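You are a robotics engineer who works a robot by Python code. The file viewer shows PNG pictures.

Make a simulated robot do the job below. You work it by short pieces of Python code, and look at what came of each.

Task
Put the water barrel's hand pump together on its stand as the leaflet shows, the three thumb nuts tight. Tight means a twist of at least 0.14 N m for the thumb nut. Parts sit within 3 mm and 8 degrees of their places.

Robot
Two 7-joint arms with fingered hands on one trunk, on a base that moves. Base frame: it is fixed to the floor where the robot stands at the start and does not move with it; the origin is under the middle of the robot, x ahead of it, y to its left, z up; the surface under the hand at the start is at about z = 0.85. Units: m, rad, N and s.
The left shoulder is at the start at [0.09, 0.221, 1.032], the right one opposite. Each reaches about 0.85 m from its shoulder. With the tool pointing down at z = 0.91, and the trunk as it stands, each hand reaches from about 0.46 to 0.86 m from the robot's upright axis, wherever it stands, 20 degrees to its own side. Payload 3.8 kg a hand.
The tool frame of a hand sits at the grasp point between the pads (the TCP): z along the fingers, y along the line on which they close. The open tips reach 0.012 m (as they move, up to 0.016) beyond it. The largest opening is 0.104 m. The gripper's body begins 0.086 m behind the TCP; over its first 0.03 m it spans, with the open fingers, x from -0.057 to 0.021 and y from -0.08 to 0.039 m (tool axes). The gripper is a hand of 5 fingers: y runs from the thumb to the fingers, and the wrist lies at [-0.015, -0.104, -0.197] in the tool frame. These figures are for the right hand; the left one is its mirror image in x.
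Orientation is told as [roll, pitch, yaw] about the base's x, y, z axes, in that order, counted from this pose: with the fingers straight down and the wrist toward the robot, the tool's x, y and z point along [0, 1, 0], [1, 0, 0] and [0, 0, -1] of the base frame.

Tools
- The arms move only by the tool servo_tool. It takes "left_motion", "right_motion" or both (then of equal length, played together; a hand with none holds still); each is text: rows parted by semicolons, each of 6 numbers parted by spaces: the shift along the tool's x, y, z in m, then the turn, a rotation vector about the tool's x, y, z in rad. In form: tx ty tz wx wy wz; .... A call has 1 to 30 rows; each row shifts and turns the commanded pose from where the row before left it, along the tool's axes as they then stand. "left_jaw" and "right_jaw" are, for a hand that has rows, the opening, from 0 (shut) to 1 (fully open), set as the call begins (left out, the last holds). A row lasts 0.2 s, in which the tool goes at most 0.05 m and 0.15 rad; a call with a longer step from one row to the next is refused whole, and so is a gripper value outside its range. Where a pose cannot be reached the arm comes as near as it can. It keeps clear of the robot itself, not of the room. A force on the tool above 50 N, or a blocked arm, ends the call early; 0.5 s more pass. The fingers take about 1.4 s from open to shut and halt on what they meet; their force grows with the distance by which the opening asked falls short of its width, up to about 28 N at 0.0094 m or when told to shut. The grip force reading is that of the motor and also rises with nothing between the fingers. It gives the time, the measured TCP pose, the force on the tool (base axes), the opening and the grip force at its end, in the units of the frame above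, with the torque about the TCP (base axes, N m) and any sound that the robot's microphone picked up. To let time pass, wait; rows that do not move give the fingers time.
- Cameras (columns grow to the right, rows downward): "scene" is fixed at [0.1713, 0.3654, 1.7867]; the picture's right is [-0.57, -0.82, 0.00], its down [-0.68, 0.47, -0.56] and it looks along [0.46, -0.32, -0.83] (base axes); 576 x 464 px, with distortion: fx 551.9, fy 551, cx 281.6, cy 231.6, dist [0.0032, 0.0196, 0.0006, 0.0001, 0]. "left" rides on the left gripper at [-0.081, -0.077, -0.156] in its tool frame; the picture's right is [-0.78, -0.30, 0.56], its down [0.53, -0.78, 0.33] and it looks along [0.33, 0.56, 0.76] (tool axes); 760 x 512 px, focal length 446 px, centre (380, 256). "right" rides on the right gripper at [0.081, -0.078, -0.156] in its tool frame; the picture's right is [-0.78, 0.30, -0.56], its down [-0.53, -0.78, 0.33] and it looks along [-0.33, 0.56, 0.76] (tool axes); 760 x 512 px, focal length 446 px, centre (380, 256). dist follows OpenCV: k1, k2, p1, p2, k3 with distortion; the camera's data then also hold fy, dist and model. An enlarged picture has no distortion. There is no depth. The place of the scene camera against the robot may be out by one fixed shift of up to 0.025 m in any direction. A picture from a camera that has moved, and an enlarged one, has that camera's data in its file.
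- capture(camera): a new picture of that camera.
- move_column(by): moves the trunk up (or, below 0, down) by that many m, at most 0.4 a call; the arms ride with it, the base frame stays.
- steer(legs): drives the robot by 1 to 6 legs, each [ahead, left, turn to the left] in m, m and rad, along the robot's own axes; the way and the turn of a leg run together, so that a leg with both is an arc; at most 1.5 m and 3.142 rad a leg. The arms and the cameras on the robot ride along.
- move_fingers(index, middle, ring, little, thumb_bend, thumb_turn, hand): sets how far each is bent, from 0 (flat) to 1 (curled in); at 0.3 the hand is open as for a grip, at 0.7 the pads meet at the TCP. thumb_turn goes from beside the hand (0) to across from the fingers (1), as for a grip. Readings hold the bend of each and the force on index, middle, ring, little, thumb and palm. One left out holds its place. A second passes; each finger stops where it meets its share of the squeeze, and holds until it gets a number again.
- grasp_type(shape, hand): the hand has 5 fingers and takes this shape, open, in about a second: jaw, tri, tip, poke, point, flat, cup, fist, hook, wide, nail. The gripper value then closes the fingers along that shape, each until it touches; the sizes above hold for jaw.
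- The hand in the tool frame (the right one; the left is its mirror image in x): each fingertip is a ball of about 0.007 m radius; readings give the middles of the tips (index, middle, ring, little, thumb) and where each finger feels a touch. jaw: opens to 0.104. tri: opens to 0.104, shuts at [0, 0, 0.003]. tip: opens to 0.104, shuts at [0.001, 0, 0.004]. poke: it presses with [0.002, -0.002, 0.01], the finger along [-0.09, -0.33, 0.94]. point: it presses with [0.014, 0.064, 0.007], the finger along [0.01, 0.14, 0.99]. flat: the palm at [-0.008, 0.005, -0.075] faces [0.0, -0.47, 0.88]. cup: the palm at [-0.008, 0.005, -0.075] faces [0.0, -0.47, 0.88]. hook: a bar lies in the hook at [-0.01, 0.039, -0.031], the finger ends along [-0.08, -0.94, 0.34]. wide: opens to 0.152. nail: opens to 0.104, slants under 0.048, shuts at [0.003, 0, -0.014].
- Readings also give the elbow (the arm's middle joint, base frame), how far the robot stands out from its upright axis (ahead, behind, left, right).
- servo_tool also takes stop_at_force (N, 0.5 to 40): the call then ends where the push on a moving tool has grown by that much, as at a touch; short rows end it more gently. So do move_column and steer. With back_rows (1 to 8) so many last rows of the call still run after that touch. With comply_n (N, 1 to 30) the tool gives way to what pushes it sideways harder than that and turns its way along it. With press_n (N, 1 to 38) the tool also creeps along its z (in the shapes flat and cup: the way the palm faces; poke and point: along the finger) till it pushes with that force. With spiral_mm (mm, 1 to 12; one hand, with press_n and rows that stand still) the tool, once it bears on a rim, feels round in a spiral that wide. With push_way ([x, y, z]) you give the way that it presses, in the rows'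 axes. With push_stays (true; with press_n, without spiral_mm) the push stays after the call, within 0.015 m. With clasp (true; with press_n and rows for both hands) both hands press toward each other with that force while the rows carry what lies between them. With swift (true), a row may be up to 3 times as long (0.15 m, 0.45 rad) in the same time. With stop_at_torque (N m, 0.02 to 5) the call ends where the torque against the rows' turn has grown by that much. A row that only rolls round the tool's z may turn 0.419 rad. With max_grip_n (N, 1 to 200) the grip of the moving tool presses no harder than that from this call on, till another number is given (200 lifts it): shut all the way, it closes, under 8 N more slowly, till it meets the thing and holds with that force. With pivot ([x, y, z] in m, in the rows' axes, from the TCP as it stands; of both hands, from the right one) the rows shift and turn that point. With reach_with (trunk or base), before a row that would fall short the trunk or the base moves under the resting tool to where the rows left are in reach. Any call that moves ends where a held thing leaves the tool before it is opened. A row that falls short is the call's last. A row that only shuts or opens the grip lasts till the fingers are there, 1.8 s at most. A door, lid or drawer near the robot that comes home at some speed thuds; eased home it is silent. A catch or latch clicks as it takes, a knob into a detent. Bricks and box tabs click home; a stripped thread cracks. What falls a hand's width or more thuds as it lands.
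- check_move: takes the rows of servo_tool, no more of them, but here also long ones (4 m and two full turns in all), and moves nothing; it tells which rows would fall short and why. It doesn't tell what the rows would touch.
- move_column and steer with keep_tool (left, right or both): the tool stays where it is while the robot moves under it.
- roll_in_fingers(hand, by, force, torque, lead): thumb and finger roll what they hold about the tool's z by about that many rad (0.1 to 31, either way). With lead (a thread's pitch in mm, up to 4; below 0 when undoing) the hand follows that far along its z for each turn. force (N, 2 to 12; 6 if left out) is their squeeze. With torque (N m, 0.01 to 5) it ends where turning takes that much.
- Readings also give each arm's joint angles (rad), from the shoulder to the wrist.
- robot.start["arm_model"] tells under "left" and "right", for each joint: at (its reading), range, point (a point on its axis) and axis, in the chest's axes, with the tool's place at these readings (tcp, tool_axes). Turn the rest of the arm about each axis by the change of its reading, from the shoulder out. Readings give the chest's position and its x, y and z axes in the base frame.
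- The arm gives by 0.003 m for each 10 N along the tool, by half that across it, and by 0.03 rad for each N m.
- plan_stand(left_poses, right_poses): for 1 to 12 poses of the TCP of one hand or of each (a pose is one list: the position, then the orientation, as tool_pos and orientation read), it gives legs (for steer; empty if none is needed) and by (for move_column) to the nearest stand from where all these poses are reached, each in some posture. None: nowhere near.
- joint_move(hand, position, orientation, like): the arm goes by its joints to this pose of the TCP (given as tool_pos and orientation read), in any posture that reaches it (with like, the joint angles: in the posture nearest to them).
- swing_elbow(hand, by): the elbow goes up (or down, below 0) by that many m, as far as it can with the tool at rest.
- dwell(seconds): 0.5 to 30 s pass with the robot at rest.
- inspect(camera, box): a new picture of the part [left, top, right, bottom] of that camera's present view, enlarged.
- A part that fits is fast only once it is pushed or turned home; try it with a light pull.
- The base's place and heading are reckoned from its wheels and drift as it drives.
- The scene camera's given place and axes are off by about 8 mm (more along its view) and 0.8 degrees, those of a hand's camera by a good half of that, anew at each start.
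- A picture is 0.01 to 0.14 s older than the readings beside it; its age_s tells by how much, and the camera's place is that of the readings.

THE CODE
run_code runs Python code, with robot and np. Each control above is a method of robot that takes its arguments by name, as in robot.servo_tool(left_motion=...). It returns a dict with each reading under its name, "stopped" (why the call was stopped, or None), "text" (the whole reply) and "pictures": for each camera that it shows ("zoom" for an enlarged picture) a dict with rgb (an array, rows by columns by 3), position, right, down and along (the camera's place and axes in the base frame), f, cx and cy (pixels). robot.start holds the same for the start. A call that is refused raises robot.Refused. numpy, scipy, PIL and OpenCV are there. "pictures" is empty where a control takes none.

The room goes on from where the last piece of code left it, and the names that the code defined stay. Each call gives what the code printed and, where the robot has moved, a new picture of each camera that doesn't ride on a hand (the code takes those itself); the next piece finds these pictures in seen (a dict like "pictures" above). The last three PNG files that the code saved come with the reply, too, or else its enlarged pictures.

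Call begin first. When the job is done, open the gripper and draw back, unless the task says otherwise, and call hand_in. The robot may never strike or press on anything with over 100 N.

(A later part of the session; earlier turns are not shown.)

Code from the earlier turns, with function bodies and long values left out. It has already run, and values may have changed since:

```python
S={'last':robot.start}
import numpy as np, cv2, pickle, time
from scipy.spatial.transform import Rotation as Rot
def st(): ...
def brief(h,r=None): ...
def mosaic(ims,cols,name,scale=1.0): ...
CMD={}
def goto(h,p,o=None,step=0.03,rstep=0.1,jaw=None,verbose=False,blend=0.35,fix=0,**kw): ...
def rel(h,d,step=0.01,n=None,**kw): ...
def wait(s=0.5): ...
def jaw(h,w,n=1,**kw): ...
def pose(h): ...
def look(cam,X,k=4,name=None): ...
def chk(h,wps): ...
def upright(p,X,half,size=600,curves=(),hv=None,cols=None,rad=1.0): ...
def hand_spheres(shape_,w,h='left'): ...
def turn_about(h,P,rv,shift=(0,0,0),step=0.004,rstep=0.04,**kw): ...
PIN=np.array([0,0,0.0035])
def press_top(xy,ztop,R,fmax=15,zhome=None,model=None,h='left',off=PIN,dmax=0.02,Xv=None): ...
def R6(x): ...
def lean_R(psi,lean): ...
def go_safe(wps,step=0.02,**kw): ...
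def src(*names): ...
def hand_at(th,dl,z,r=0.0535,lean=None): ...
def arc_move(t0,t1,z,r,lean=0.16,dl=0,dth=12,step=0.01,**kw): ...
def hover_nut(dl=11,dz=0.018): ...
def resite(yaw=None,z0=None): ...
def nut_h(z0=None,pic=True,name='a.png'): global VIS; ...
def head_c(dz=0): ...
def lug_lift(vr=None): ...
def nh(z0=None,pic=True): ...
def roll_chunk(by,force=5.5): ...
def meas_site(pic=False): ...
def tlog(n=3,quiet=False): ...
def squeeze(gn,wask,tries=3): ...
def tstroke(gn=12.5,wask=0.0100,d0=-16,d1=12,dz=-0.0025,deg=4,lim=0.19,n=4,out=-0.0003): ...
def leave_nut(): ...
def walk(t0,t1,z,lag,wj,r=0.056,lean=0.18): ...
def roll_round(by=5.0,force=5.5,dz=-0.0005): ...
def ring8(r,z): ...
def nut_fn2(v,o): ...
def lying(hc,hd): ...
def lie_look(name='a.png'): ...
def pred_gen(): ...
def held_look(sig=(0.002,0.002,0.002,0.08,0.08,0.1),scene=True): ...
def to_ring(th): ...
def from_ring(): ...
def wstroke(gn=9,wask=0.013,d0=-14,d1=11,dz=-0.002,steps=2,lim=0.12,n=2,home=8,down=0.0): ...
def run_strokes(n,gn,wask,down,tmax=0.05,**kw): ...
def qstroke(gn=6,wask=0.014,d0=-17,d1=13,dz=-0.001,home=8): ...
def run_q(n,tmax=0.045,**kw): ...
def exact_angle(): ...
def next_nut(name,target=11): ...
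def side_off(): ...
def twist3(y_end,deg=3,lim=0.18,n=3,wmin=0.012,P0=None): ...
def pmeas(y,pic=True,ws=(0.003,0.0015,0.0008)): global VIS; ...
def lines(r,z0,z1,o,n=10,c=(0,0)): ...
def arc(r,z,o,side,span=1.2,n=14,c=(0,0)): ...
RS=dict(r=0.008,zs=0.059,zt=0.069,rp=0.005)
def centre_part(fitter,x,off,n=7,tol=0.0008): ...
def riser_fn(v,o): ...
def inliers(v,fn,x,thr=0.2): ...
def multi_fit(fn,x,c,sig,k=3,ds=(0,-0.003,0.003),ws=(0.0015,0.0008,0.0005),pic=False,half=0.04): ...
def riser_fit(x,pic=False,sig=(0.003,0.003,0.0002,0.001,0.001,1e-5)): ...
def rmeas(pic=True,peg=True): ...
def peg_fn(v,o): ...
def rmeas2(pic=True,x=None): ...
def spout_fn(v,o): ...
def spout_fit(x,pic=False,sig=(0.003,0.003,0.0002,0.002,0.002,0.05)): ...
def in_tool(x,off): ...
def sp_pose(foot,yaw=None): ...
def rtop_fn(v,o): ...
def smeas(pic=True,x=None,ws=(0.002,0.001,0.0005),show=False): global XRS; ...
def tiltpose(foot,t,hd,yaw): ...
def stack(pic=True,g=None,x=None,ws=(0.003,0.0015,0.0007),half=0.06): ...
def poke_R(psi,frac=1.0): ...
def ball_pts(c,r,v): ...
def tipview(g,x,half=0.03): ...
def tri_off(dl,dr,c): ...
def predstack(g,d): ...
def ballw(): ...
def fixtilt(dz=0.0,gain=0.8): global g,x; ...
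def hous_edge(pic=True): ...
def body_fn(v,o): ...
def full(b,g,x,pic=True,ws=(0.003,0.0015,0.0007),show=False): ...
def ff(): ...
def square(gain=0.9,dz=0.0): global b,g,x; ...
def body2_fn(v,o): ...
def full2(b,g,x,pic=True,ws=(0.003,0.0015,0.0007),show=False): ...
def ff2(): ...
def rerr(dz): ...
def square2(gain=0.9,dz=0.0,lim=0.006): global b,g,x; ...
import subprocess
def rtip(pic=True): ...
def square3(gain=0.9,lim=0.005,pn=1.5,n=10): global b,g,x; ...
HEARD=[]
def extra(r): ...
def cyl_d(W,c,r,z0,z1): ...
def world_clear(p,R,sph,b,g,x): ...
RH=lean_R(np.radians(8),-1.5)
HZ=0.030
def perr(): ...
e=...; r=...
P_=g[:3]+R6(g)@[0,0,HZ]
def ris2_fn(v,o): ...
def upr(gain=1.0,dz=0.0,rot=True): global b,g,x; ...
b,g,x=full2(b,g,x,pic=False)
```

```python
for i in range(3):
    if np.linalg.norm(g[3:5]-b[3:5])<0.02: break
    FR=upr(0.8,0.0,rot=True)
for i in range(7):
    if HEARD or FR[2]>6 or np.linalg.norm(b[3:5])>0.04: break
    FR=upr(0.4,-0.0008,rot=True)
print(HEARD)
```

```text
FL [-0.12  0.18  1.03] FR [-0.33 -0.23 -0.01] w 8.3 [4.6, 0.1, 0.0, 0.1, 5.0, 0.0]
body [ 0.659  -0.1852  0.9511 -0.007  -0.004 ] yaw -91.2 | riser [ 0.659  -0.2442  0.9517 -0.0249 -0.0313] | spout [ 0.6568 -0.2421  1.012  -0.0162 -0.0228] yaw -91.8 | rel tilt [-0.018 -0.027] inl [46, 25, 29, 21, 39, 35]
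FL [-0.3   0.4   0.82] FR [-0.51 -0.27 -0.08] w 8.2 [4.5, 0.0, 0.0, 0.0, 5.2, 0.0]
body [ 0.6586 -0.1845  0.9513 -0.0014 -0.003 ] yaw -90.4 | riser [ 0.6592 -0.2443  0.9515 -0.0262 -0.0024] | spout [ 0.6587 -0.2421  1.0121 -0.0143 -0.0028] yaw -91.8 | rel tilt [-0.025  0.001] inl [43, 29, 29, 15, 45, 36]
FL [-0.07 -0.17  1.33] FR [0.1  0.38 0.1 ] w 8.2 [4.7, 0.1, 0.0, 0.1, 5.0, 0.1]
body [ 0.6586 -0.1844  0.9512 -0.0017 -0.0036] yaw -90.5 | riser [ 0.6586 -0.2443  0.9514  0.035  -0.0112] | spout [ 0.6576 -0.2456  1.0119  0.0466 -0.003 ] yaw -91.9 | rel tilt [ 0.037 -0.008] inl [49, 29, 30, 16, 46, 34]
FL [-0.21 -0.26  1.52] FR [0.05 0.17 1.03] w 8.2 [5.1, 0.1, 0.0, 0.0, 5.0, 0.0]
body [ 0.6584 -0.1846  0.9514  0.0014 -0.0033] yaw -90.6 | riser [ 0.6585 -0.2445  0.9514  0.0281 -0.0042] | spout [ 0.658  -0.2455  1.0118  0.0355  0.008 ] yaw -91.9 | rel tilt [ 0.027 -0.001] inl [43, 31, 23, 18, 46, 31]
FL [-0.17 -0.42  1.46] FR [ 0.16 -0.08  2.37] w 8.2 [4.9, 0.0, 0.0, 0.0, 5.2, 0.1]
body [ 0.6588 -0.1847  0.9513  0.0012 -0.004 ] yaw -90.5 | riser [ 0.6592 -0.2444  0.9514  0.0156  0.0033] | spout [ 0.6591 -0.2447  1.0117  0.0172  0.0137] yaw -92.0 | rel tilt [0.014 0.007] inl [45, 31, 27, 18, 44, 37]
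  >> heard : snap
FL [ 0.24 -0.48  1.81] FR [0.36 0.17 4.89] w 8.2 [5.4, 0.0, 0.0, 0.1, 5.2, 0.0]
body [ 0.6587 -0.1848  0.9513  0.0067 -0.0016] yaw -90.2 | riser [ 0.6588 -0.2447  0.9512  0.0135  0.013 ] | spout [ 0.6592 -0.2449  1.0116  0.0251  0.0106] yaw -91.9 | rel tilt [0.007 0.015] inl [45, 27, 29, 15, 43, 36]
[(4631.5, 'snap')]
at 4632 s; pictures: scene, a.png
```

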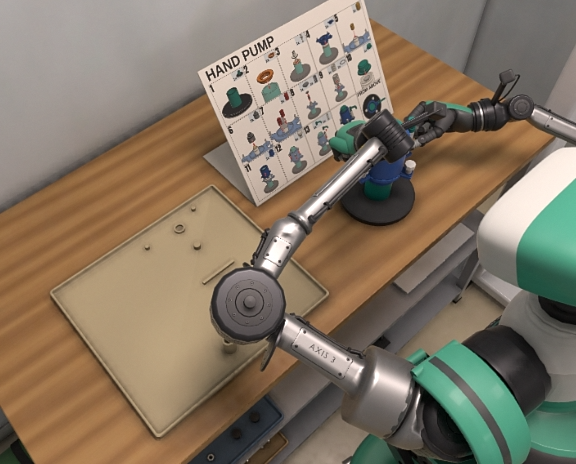

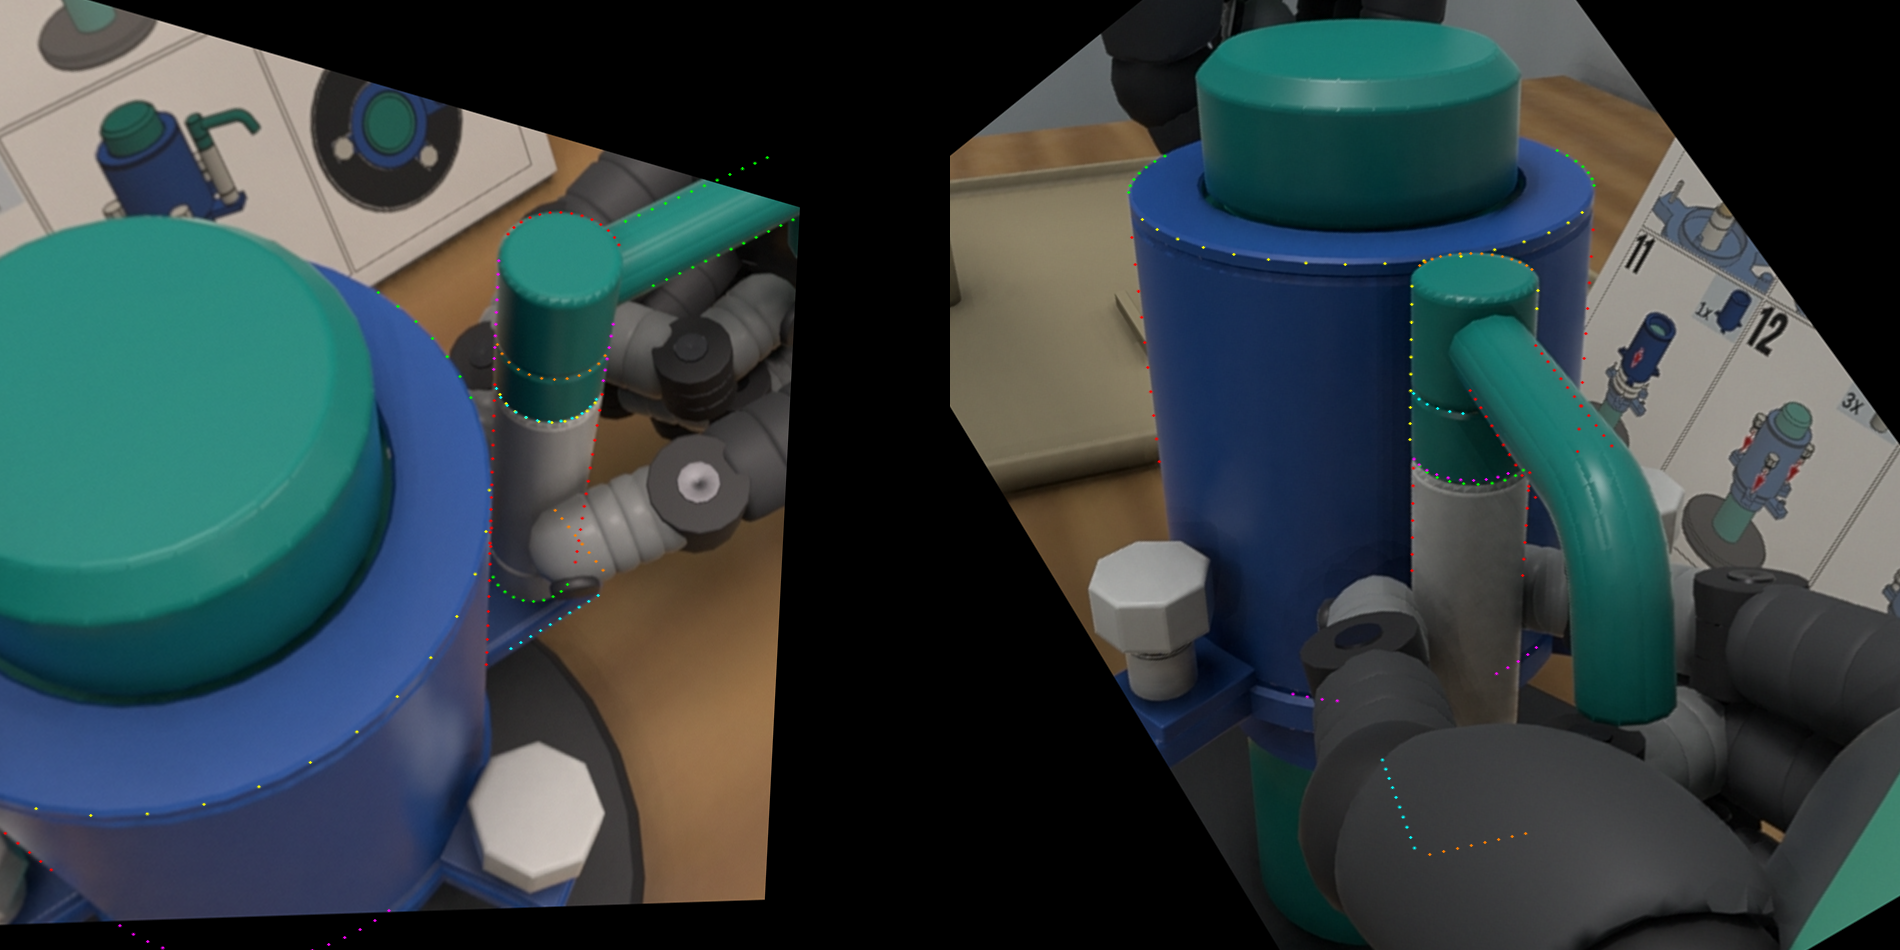

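```python
r=rel('right',[0,0,0.0015],step=0.0005);print(ff2())
jaw('right',0.031,max_grip_n=4.5);wait(1.0);print(brief('right'),ff2())
b,g,x=full2(b,g,x,pic=True);print(HEARD)
print(subprocess.run("wc printed.txt; ls pics | wc -l; ls -la lib*.py; grep -n -i 'snap\\|heard' printed.txt lib*.py | head -20",shell=True,capture_output=True,text=True).stdout)
```

```text
(array([-0.19,  0.79,  1.04]), array([-0.03, -1.04,  2.5 ]))
right pos [ 0.6598 -0.2452  0.9804] rpy [1.365 0.042 0.138] F [0.6, 0.4, 0.1] T [0.0, 0.03, 0.0] w 0.0340 grip 0.0 ff [0.0, 0.0, 0.0, 0.0, 0.1, 0.1] stop=None (array([-0.24, -0.18,  0.7 ]), array([-0.03,  0.04, -0.16]))
body [ 0.6586 -0.1846  0.9512  0.0005 -0.0037] yaw -90.8 | riser [ 0.6584 -0.2445  0.9514  0.0078  0.0084] | spout [ 0.6584 -0.2443  1.0119  0.022   0.0219] yaw -92.4 | rel tilt [0.007 0.012] inl [44, 33, 33, 13, 43, 28]
[(4631.5, 'snap')]
0 0 0 printed.txt
3722
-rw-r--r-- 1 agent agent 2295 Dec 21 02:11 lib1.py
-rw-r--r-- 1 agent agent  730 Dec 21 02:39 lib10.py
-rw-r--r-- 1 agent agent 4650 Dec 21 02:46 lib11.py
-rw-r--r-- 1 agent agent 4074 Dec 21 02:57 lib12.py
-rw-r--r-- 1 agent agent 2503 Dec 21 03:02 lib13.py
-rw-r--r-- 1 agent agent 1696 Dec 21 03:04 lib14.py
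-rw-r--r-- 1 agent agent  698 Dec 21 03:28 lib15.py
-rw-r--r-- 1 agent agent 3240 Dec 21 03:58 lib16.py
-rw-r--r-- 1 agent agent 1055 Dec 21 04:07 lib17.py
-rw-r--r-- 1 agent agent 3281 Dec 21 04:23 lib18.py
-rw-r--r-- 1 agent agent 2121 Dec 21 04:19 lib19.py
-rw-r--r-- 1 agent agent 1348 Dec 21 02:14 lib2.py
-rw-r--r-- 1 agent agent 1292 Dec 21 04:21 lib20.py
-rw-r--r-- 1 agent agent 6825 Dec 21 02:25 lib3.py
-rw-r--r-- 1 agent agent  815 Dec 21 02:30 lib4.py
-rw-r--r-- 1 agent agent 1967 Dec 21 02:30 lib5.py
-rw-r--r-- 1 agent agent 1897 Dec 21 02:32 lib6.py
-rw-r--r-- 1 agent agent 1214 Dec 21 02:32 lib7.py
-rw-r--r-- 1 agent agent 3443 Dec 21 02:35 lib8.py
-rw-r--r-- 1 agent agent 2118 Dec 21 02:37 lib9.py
lib12.py:7:    vf=snap('right');vf['dv']=np.zeros(6);X,uv=mapmatch(vf,4);v=around('right',[*ST,0.895],0.035,3)
lib6.py:15:def snap(h,name=None):
at 4637 s; pictures: scene, a.png
```

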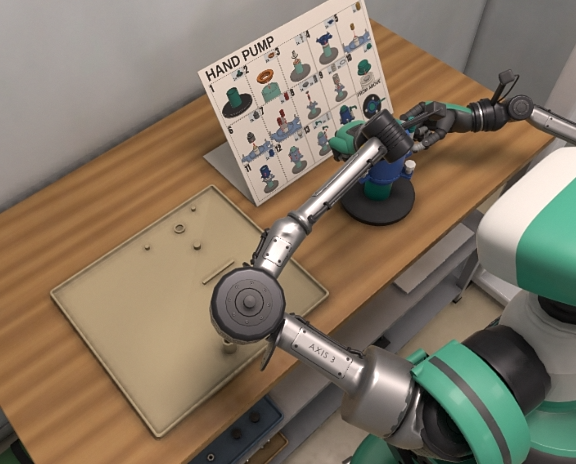

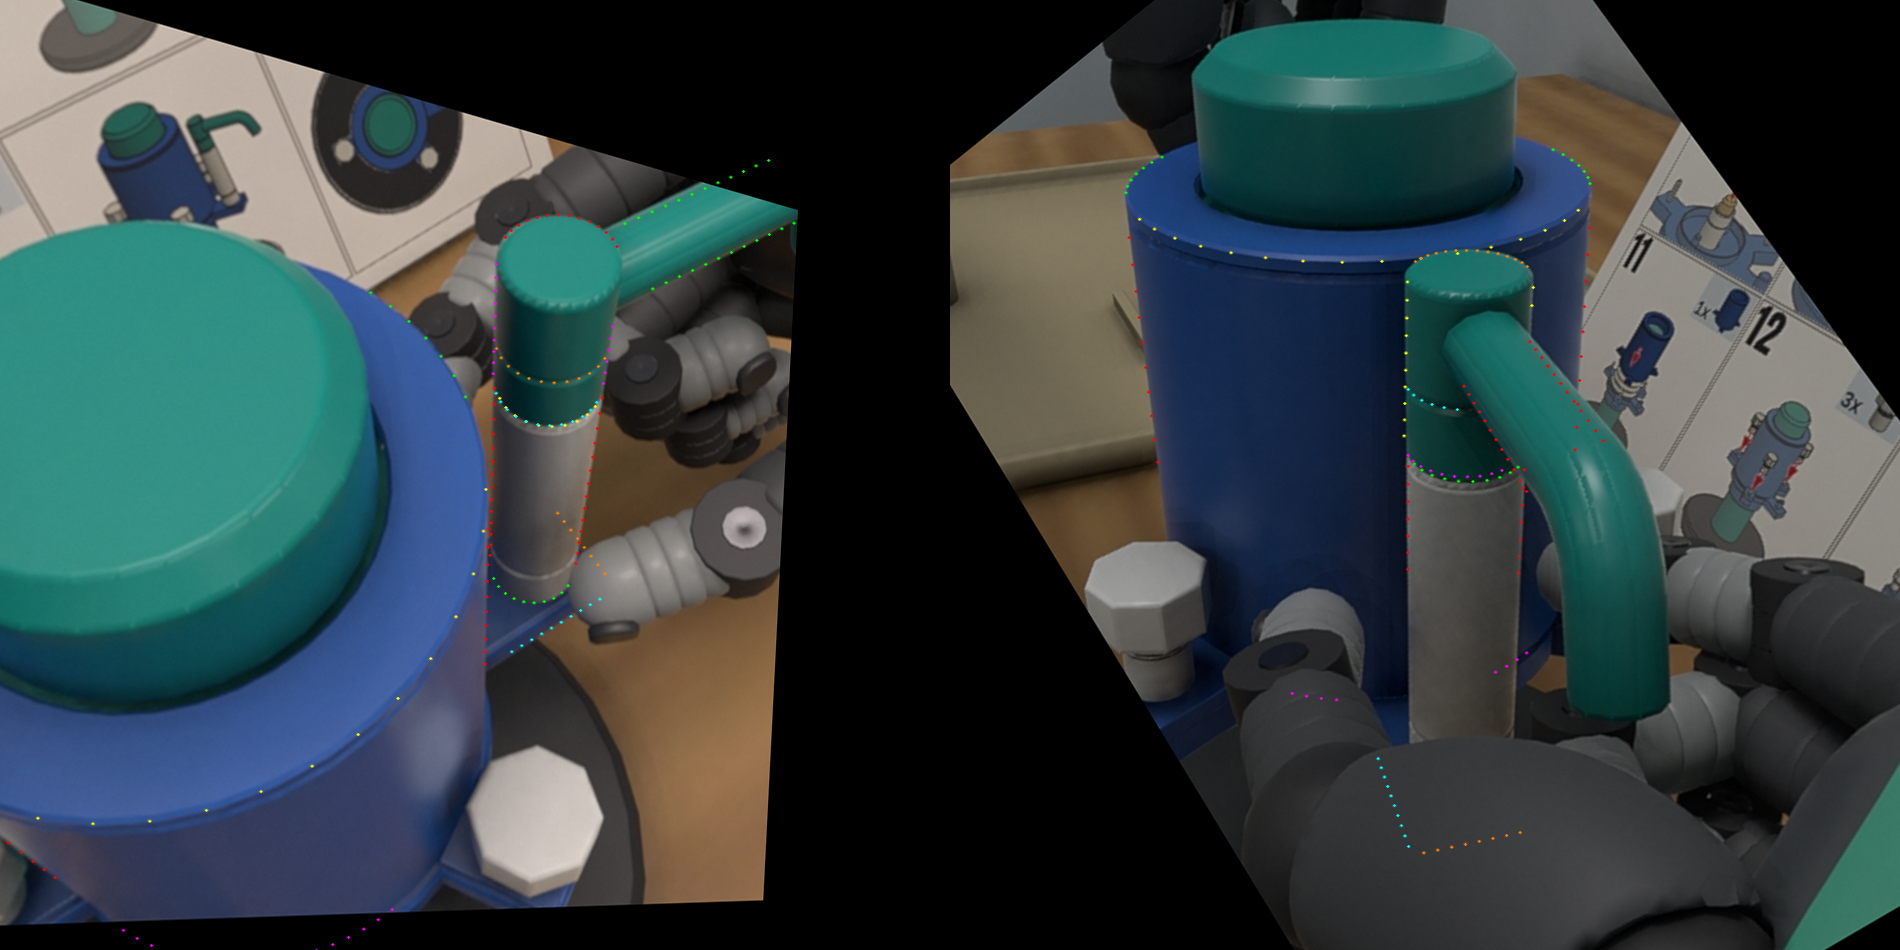

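```python
import linecache
ks=[k for k in linecache.cache if not k.endswith('.py')];print(len(ks),ks[:3],ks[-3:]);print(press_top.__code__.co_filename,square3.__code__.co_filename,pmeas.__code__.co_filename)
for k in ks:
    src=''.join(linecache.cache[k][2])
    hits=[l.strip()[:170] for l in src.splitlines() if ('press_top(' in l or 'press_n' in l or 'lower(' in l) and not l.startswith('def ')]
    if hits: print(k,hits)
```

```text
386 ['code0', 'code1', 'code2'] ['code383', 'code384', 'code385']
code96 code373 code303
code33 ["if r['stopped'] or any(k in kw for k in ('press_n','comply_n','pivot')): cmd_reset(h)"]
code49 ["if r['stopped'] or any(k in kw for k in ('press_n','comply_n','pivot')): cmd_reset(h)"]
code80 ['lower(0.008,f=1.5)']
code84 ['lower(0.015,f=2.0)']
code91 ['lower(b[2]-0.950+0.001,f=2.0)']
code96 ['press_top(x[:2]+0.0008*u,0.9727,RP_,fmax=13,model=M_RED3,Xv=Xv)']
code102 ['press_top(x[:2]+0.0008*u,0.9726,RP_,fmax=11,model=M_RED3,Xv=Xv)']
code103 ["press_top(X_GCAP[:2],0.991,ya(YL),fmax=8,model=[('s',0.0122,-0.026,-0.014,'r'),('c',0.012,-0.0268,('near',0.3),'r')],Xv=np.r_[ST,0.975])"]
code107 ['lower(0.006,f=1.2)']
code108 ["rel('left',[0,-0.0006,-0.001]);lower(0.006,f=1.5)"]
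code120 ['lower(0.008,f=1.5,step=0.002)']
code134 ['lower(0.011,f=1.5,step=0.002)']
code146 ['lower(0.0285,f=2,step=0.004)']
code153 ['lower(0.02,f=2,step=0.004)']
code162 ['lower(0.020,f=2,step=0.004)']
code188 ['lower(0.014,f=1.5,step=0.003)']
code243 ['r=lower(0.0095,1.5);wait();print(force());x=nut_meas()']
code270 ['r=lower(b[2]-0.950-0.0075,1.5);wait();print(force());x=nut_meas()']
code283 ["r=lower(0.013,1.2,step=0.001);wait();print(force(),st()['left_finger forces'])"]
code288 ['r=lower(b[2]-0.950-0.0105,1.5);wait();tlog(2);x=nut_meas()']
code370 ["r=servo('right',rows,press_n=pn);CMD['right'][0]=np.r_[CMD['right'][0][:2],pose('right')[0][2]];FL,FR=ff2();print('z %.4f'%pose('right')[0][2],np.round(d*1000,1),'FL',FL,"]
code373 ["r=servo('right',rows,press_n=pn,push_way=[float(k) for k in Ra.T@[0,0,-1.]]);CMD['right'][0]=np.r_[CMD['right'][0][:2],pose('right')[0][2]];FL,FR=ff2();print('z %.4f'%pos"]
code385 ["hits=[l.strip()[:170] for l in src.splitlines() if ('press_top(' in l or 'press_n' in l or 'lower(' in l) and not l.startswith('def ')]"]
at 4637 s; pictures: none, as the robot has not moved
```

```python
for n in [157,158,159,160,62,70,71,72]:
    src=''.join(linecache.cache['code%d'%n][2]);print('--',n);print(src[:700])
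p,R=CMD['right']
w=[(p-R@[0,0,0.03]+[0,0,-0.006],R),(p-R@[0,0,0.065]+[0,0,-0.016],R),(p-R@[0,0,0.12]+[0,0,-0.02],R)]
so2=hand_spheres('tip',0.034,'right');print([world_clear(p+(a[0]-p)*f,R,so2,b,g,x) for a in w for f in (0.75,1)],chk('right',w))
```

```text
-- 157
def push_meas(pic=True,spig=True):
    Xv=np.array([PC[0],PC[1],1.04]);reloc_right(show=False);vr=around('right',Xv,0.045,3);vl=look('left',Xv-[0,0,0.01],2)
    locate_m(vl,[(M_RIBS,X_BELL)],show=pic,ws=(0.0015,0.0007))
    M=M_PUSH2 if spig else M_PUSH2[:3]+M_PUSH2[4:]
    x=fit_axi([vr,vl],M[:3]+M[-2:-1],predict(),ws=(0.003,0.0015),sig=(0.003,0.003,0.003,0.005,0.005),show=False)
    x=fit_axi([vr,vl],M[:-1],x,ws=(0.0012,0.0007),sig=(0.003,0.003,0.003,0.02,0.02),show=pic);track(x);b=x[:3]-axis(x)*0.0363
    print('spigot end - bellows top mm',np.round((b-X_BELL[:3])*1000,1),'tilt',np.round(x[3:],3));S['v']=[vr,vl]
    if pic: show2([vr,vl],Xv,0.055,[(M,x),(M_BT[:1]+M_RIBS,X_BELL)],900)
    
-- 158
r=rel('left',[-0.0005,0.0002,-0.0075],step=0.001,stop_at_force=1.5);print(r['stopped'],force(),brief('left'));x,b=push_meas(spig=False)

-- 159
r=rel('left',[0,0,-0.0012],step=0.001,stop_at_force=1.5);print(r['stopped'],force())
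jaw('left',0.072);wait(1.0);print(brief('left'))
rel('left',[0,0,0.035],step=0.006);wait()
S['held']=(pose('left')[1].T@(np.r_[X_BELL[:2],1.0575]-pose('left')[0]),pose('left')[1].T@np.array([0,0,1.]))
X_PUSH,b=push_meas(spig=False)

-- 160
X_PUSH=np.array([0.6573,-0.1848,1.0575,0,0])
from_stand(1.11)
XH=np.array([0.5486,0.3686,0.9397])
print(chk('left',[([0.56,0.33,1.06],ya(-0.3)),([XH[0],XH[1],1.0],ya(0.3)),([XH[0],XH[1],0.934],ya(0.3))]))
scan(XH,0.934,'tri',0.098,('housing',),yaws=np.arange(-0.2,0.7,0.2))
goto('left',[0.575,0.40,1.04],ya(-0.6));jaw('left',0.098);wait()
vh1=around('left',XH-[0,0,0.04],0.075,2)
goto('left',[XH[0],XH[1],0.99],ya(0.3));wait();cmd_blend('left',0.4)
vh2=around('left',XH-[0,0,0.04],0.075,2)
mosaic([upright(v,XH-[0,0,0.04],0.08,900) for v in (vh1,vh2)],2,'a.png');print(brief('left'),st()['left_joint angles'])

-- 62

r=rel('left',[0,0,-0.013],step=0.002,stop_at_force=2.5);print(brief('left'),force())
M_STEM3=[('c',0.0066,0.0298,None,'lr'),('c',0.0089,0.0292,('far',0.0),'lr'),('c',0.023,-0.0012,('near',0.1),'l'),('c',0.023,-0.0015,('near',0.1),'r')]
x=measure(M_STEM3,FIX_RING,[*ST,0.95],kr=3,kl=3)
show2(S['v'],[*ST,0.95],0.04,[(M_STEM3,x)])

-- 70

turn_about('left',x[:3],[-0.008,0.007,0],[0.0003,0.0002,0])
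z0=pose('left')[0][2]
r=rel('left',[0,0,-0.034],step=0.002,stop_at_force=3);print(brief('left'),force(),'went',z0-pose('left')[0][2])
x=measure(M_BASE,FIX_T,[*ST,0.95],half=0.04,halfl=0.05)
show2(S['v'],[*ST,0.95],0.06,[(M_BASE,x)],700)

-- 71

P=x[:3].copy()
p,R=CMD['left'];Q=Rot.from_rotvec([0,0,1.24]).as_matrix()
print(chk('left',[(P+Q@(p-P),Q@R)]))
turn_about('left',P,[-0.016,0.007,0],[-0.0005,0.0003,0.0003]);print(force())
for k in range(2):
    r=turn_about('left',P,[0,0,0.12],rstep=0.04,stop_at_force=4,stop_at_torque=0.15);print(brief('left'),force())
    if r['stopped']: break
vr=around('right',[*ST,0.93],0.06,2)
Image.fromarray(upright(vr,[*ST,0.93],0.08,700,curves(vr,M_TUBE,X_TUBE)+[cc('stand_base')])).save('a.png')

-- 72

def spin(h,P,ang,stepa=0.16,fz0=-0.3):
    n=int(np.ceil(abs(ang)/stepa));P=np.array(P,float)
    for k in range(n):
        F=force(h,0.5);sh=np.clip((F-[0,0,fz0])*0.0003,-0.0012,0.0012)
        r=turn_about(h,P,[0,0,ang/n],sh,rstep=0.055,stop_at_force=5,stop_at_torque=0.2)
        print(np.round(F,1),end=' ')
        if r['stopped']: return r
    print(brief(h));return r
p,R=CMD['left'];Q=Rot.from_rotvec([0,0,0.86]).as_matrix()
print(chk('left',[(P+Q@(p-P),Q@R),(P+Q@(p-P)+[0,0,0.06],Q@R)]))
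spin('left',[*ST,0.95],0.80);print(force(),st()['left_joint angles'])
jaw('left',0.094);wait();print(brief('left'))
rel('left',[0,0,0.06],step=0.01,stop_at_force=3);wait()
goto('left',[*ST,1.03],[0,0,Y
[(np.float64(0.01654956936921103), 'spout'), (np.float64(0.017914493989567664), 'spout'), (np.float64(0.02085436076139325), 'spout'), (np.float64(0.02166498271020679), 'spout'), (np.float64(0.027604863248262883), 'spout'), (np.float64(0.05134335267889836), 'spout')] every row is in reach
at 4637 s; pictures: scene
```

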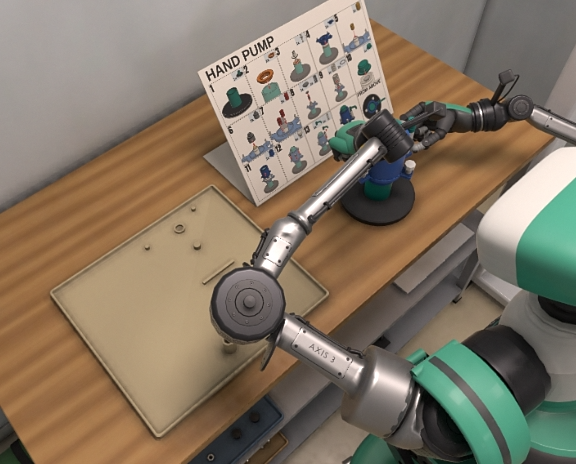

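```python
RH2=lean_R(b[5]+np.pi/2+0.02,-1.40);ur=np.array([np.cos(b[5]),np.sin(b[5]),0])
def LAP(): return b[:3]+0.0645*np.array([np.cos(b[5]),np.sin(b[5]),0])+[0,0,-0.0030]
print([world_clear(LAP()+[0,0,dz]-RH2@PIN,RH2,so2,b,g+[0,0.01,0,0,0,0]*np.array(0),x) for dz in (0.025,0.012)])
W=LAP()-RH2@PIN+so2[:,:3]@RH2.T;print('lowest',(W[:,2]-so2[:,3]).min(),'to housing/skirt',(np.hypot(W[:,0]-b[0],W[:,1]-b[1])-so2[:,3]).min())
w=[(LAP()+[0,0,0.025]-RH2@PIN-S['vr']['dv'][:3],RH2),(LAP()+[0,0,0.002]-RH2@PIN-S['vr']['dv'][:3],RH2)];t_=chk('right',w);print(t_)
if t_=='every row is in reach':
    for a in w:
        r=goto('right',*a,step=0.003,rstep=0.03,stop_at_force=1.5);print(r['stopped'],r['right_elbow'])
        if r['stopped']: break
    wait()
    for i in range(4):
        b,g,x=full2(b,g,x,pic=False,ws=(0.002,0.001,0.0007));p,R=pose('right');e=LAP()-(p+R@PIN+S['vr']['dv'][:3]);print(np.round(e*1000,1))
        if (np.linalg.norm(e[:2])<0.0015 and abs(e[2])<0.001) or i==3: break
        rel('right',e*0.8,step=0.002,stop_at_force=1.5);wait()
P_=LAP();mosaic([upright(look(cn,P_,3),P_,0.035,800) for cn in ('left','right')],2,'b.png');print(ff2())
```

```text
[(np.float64(0.016726335034160947), 'arm'), (np.float64(0.005520354413957763), 'arm')]
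lowest 0.90591868427335 to housing/skirt 0.06090455146750875
every row is in reach
None [0.2748, -0.6238, 0.9656]
None [0.2692, -0.622, 0.9514]
body [ 0.6582 -0.1845  0.9514  0.001  -0.0024] yaw -90.4 | riser [ 0.6583 -0.2446  0.9515  0.0071  0.0102] | spout [ 0.6583 -0.2445  1.0121  0.0157  0.0119] yaw -91.7 | rel tilt [0.006 0.013] inl [47, 39, 34, 19, 52, 33]
[-0.1 -0.  -2.4]
body [ 0.6581 -0.1845  0.9514  0.0042 -0.0031] yaw -90.2 | riser [ 0.6583 -0.2449  0.9513  0.0068  0.0088] | spout [ 0.6584 -0.2447  1.0119  0.0201  0.0117] yaw -91.4 | rel tilt [0.003 0.012] inl [47, 39, 33, 18, 51, 32]
[1.1 0.5 0.6]
(array([ 0.22, -0.02,  0.91]), array([ 0.  ,  0.02, -0.11]))
at 4643 s; pictures: scene, b.png
```

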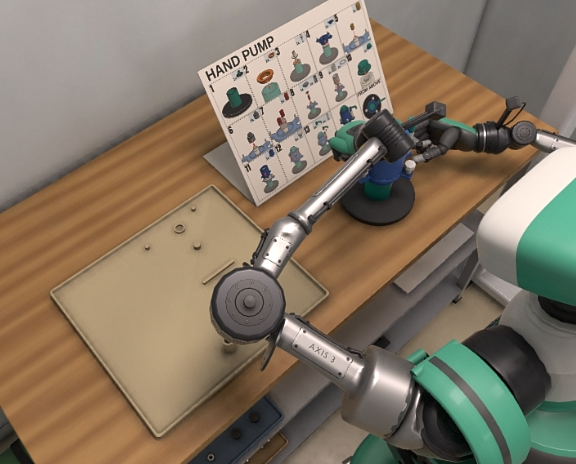

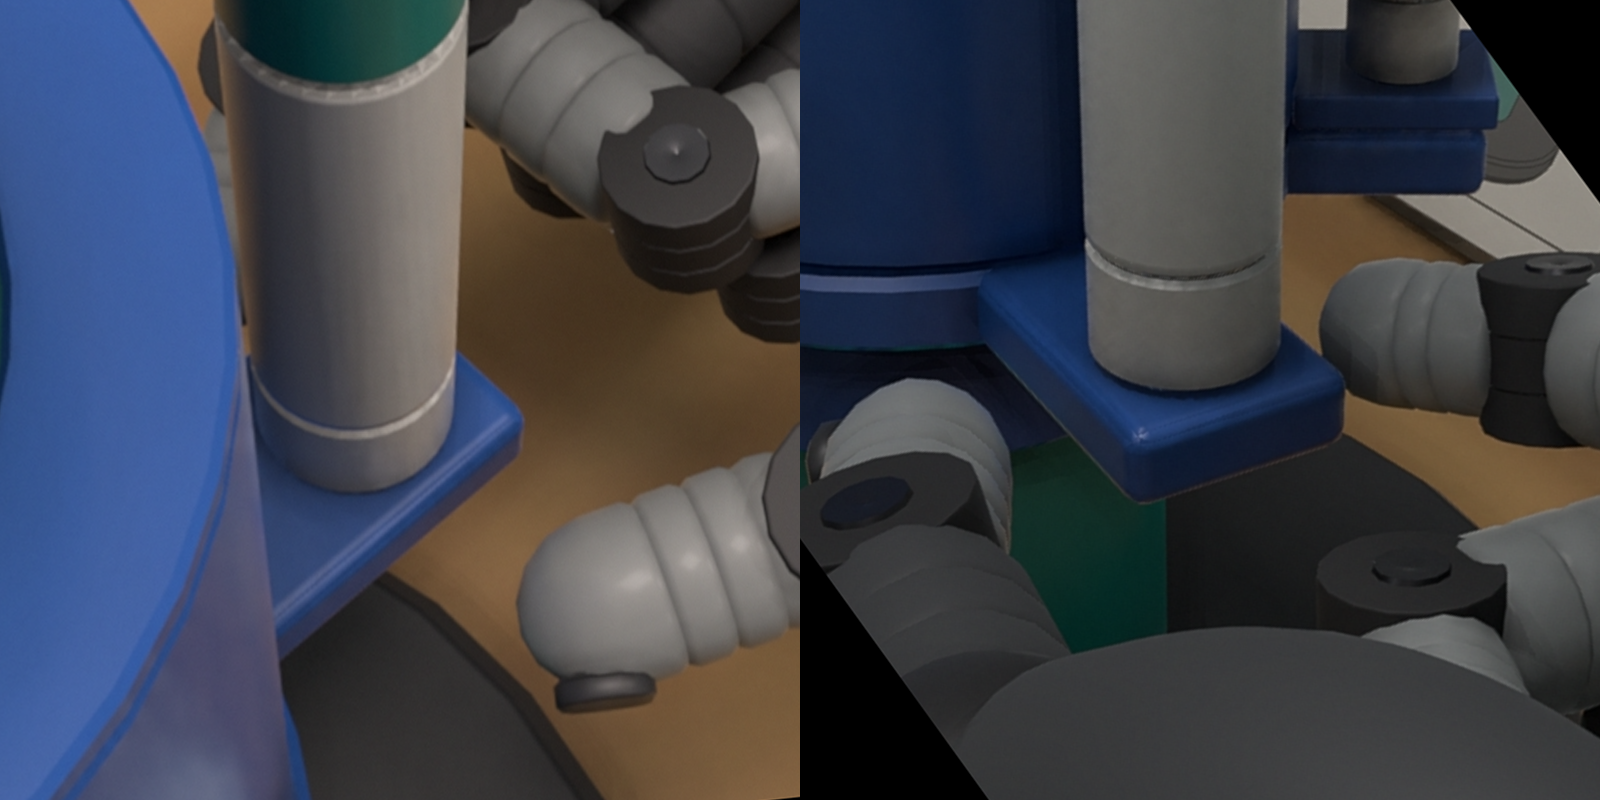

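```python
HEARD.clear()
r=rel('right',[0.0008,0.0003,0.0015],step=0.001);wait()
jaw('right',0.0135,max_grip_n=8);wait(1.0);print(brief('right'),ff2())
for i in range(8):
    r=rel('right',[0,0,-0.0009],step=0.0005);FL,FR=ff2();print('FL',FL,'FR',FR,'w %.1f'%(st()['right_width']*1000),st()['right_finger forces'])
    b,g,x=full2(b,g,x,pic=False,ws=(0.002,0.001,0.0007))
    if HEARD or FR[2]>6.3 or np.linalg.norm(b[3:5])>0.035: break
print(HEARD);P_=LAP();mosaic([upright(look(cn,P_,3),P_,0.035,800) for cn in ('left','right')],2,'b.png')
```

```text
right pos [ 0.6582 -0.2545  0.9503] rpy [ 1.405  0.    -0.001] F [-0.6, 0.1, -0.2] T [0.01, -0.06, -0.01] w 0.0198 grip 7.8 ff [6.6, 0.1, 0.0, 0.0, 6.4, 0.1] stop=None (array([ 0.45, -0.14,  1.31]), array([0.16, 0.41, 0.2 ]))
FL [-0.26  0.54  0.76] FR [ 0.13 -0.81  0.08] w 19.8 [6.5, 0.1, 0.0, 0.0, 6.5, 0.0]
body [ 0.6574 -0.1848  0.9514 -0.0035 -0.0033] yaw -90.1 | riser [ 0.6572 -0.244   0.9512  0.016   0.0047] | spout [ 0.6556 -0.2443  1.0124  0.0069 -0.0025] yaw -93.1 | rel tilt [0.02  0.008] inl [50, 33, 10, 4, 43, 42]
FL [ 0.2  -0.02  1.26] FR [-0.07  0.09  1.3 ] w 19.8 [6.7, 0.1, 0.1, 0.0, 6.5, 0.0]
body [ 0.6572 -0.1844  0.9515  0.0053 -0.0033] yaw -89.8 | riser [ 0.6557 -0.2446  0.9513  0.0087  0.006 ] | spout [ 0.6558 -0.2446  1.0119  0.0135  0.0046] yaw -93.2 | rel tilt [0.003 0.009] inl [49, 28, 30, 22, 46, 37]
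FL [ 0.27 -0.38  1.67] FR [ 0.46 -0.4   2.97] w 19.8 [7.1, 0.0, 0.1, 0.1, 6.5, 0.0]
body [ 0.6569 -0.1846  0.9513  0.0043 -0.0039] yaw -90.0 | riser [ 0.655  -0.2445  0.9511  0.0119  0.0072] | spout [ 0.6552 -0.2448  1.0117  0.0116  0.0013] yaw -93.5 | rel tilt [0.008 0.011] inl [53, 32, 33, 23, 45, 40]
FL [ 0.43 -0.18  1.7 ] FR [ 0.29 -0.01  2.98] w 19.8 [7.0, 0.0, 0.0, 0.0, 6.5, 0.0]
body [ 0.6567 -0.1845  0.9512  0.0053 -0.004 ] yaw -90.2 | riser [ 0.6548 -0.2444  0.951   0.0147  0.0075] | spout [ 0.6549 -0.2447  1.0116  0.0135  0.0025] yaw -93.2 | rel tilt [0.009 0.011] inl [49, 35, 31, 16, 46, 36]
FL [ 0.47 -0.14  1.8 ] FR [0.36 0.24 3.32] w 19.9 [7.2, 0.0, 0.1, 0.1, 6.8, 0.1]
body [ 0.6564 -0.1845  0.9512  0.0075 -0.0035] yaw -89.9 | riser [ 0.6548 -0.2446  0.9509  0.0133  0.0073] | spout [ 0.655  -0.2449  1.0115  0.0147  0.0024] yaw -93.3 | rel tilt [0.006 0.011] inl [49, 32, 29, 22, 47, 35]
FL [0.51 0.01 2.31] FR [-0.01 -0.91  4.98] w 20.1 [6.9, 0.0, 0.0, 0.1, 7.3, 0.0]
body [ 0.6565 -0.1849  0.9515  0.0091 -0.0044] yaw -89.8 | riser [ 0.6551 -0.2446  0.951   0.0204  0.007 ] | spout [ 0.6552 -0.2453  1.0116  0.0226  0.0035] yaw -92.9 | rel tilt [0.011 0.011] inl [49, 31, 33, 19, 45, 34]
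FL [-0.08 -0.46  2.77] FR [0.51 0.4  5.87] w 20.1 [7.3, 0.0, 0.1, 0.1, 6.8, 0.0]
body [ 0.6566 -0.1849  0.9513  0.0141 -0.0034] yaw -89.7 | riser [ 0.6553 -0.2448  0.9506  0.0232  0.0074] | spout [ 0.6554 -0.2455  1.0111  0.0283  0.0107] yaw -92.9 | rel tilt [0.009 0.011] inl [51, 32, 36, 19, 46, 32]
FL [ 0.33 -0.39  2.74] FR [0.35 0.09 6.93] w 20.3 [7.3, 0.0, 0.0, 0.0, 7.2, 0.0]
body [ 0.6566 -0.1848  0.9513  0.0183 -0.004 ] yaw -89.7 | riser [ 0.6552 -0.2446  0.9503  0.0236  0.0045] | spout [ 0.6552 -0.2456  1.0109  0.0306  0.0006] yaw -92.9 | rel tilt [0.005 0.009] inl [47, 30, 26, 20, 41, 39]
[]
at 4660 s; pictures: scene, b.png
```

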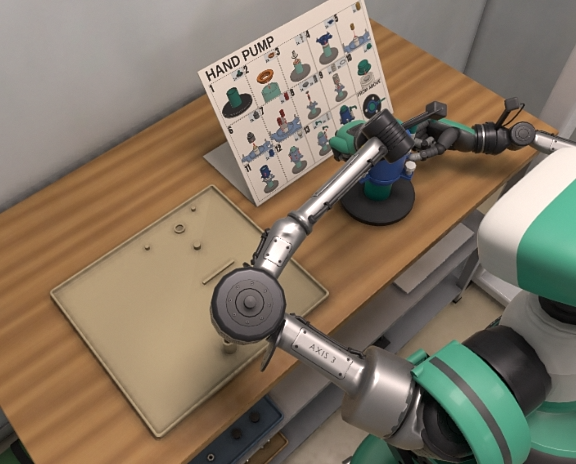

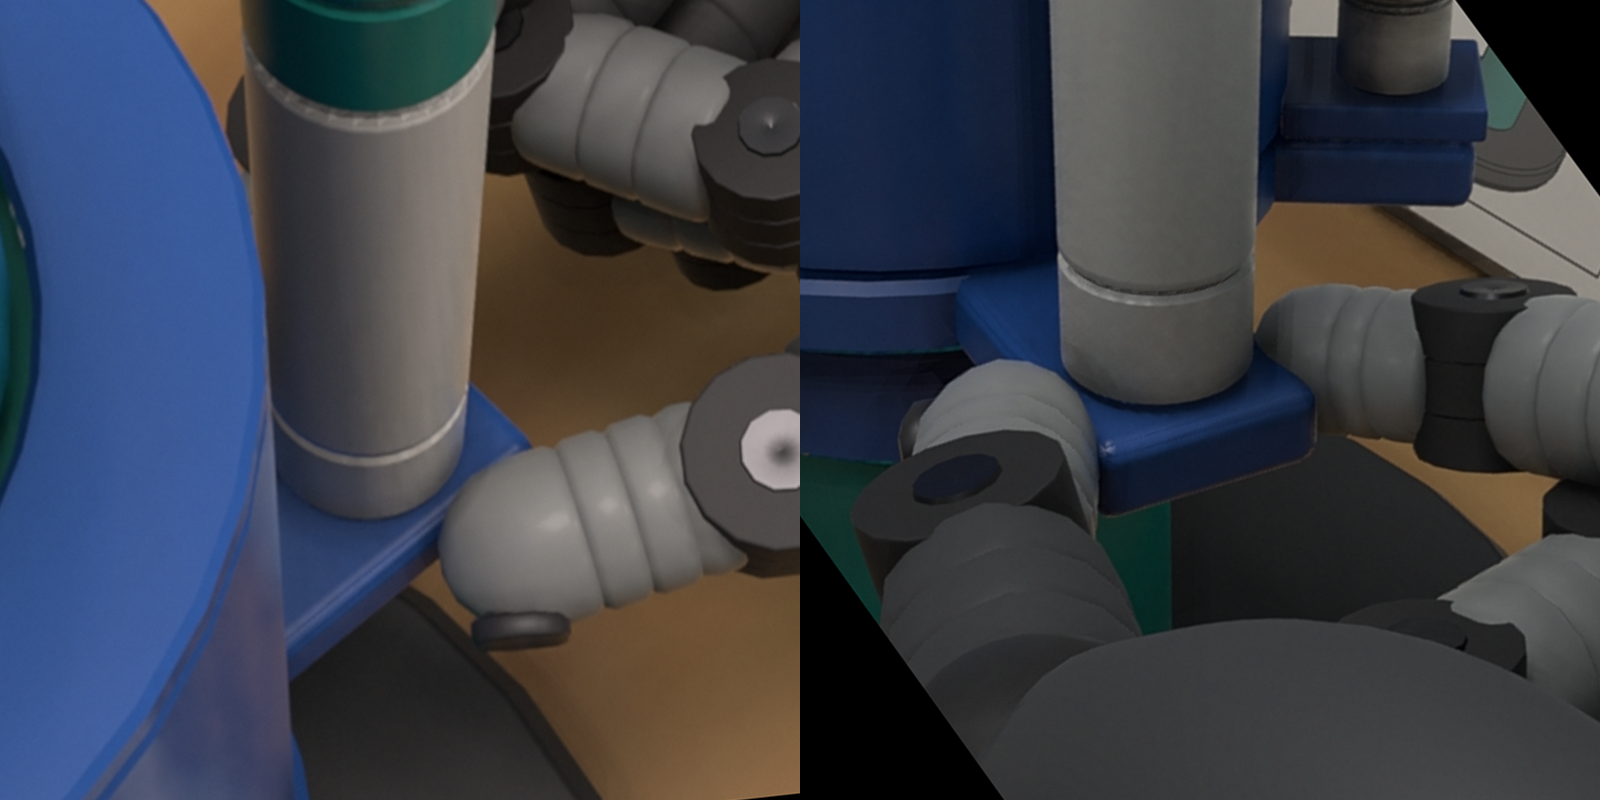

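```python
r=rel('right',[0,0,0.003],step=0.0006);print(ff2())
jaw('right',0.028,max_grip_n=8);wait(0.8);print(brief('right'))
r=rel('left',[0,0.003,0.012],step=0.0015);print(ff2())
def heading(): return np.degrees(np.arctan2(g[1]-b[1],g[0]-b[0]))
b,g,x=full2(b,g,x,pic=False,ws=(0.002,0.001,0.0007));print('heading',heading())
def spin_guess(a):
    Q=Rot.from_rotvec([0,0,a]).as_matrix()
    for y in (g,x): y[:3]=b[:3]+Q@(y[:3]-b[:3])
    b[5]+=a;x[5]+=a
for i in range(4):
    d=-83-heading()
    if d<1.0: break
    a=np.radians(min(d,4)+(3 if i==0 else 0));r=turn_about('right',b[:3],[0,0,a],rstep=0.015,stop_at_force=1.5);wait();print(r['stopped'],ff2())
    spin_guess(np.radians(min(d,4)));b,g,x=full2(b,g,x,pic=True);print('heading',heading())
    if r['stopped']: break
```

```text
(array([ 0.37, -0.1 ,  2.06]), array([0.14, 0.21, 4.12]))
right pos [ 0.6569 -0.2549  0.9483] rpy [ 1.405  0.    -0.004] F [-0.3, -0.2, 0.4] T [0.02, 0.0, 0.01] w 0.0288 grip 0.1 ff [0.0, 0.0, 0.0, 0.0, 0.0, 0.0] stop=None
(array([-0.21, -0.3 , -0.01]), array([ 0.05,  0.21, -0.25]))
body [ 0.6569 -0.185   0.951   0.0014 -0.0041] yaw -91.7 | riser [ 0.6553 -0.2448  0.9509  0.0084  0.0087] | spout [ 0.6555 -0.2448  1.0116  0.0124  0.    ] yaw -92.2 | rel tilt [0.007 0.013] inl [42, 36, 33, 12, 44, 40]
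heading -91.51784308331929
None (array([ 0.03, -0.11,  0.2 ]), array([-0.17, -0.22, -0.13]))
body [ 0.6571 -0.1843  0.9511  0.0056 -0.0031] yaw -88.4 | riser [ 0.6595 -0.2445  0.9509  0.0038  0.002 ] | spout [ 0.6595 -0.2444  1.0118  0.0066 -0.0037] yaw -89.6 | rel tilt [-0.002  0.005] inl [40, 33, 21, 20, 39, 39]
heading -87.69305560867348
None (array([-0.08,  0.23, -0.22]), array([-0.36,  0.13, -0.22]))
body [ 0.6573 -0.1841  0.9512  0.0054 -0.005 ] yaw -84.2 | riser [ 0.664  -0.2439  0.951   0.0065  0.005 ] | spout [ 0.6641 -0.2439  1.0118  0.0089 -0.0004] yaw -85.3 | rel tilt [0.001 0.01 ] inl [43, 37, 19, 19, 38, 36]
heading -83.58913505482656
at 4674 s; pictures: scene, a.png
```

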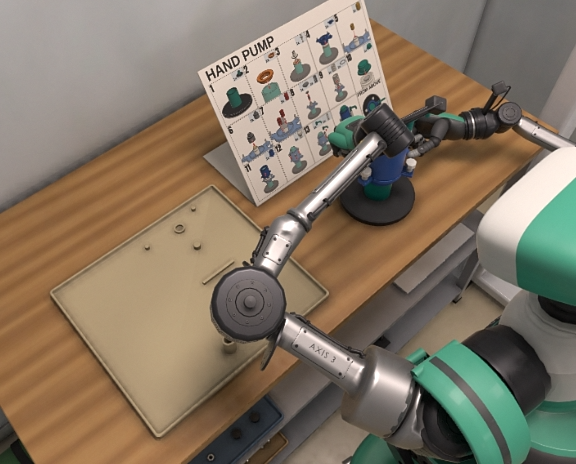

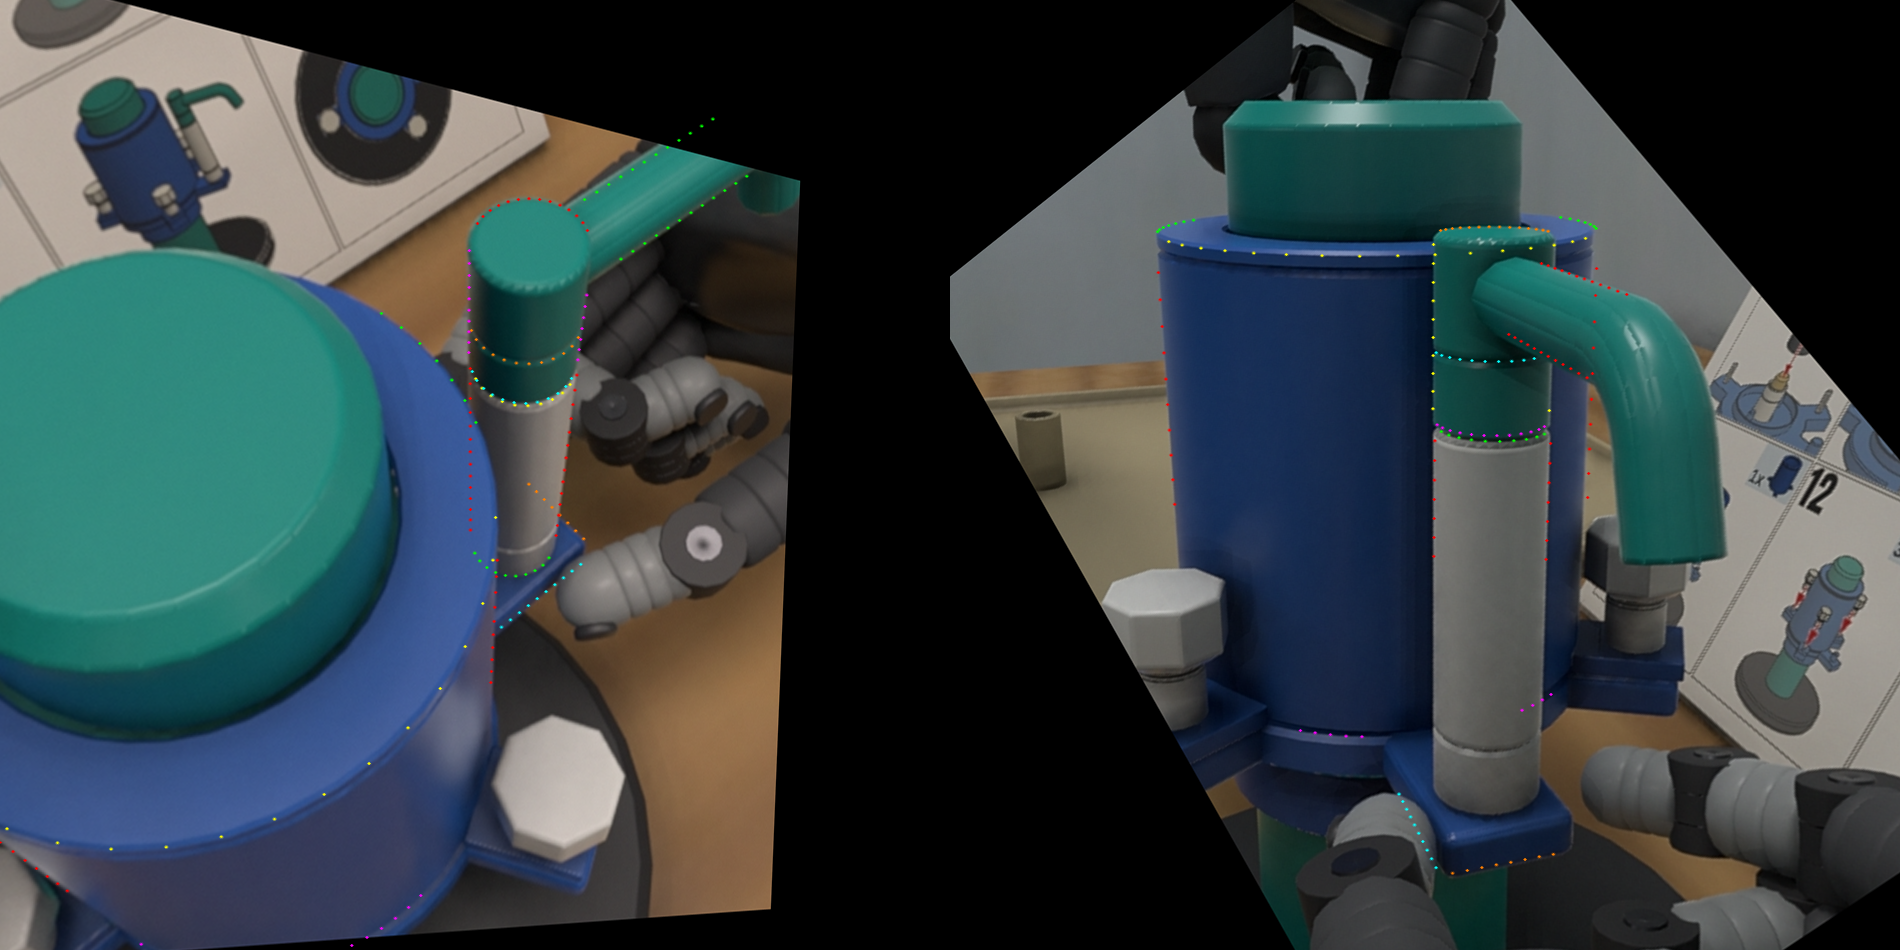

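```python
jaw('right',0.042,max_grip_n=8);wait()
p,R=CMD['right'];ur=np.array([np.cos(b[5]),np.sin(b[5]),0])
w=[(p+0.04*ur,R),(p+0.10*ur+[0,0,0.005],R)];t_=chk('right',w);print(t_)
for a in w:
    r=goto('right',*a,step=0.006,stop_at_force=2);print(r['stopped'],r['right_elbow'])
    if r['stopped']: break
p,R=CMD['left'];RC2=lean_R(-0.3,0.0);CT=np.r_[b[:2],1.0575]
ok=go_safe([(p+[0,0.012,0.04],R),(p*[1,1,0]+[0,0.012,1.095],lean_R(-0.2,0.08)),(CT+[0,0,0.035],RC2),(CT+[0,0,0.0165],RC2)],step=0.006,stop_at_force=2);wait();print(ok,brief('left'))
HEARD.clear()
for i in range(9):
    r=rel('left',[0,0,-0.0012],step=0.0005,stop_at_force=4);FL,FR=ff2();print('z %.4f'%pose('left')[0][2],FL,r['stopped'])
    if HEARD or FL[2]>6: break
print(HEARD)
c=np.array([0.66,-0.2,1.0]);mosaic([upright(look(cn,c,1.6),c,0.1,900) for cn in ('left','right')],2,'a.png')
```

```text
every row is in reach
None [0.2958, -0.5991, 0.912]
None [0.2907, -0.6062, 0.9205]
True left pos [ 0.6589 -0.1858  1.0754] rpy [-0.001 -0.001 -0.302] F [0.1, 0.0, 0.2] T [-0.01, -0.01, 0.01] w 0.0000 grip 15.2 ff [0.0, 0.0, 0.1, 0.0, 0.0, 0.0] stop=None
z 1.0731 [ 0.11  0.11 -0.22] None
z 1.0728 [-0.1   0.02 -0.03] None
z 1.0708 [-0.01  0.15 -0.16] None
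z 1.0693 [-0.18 -0.04  0.21] None
z 1.0691 [ 0.2   0.12 -0.06] None
z 1.0672 [-0.11  0.14 -0.04] None
z 1.0661 [-0.1  -0.04 -0.14] None
z 1.0642 [-0.09  0.33 -0.07] None
z 1.0641 [-0.23 -0.13  0.91] None
[]
at 4706 s; pictures: scene, a.png
```

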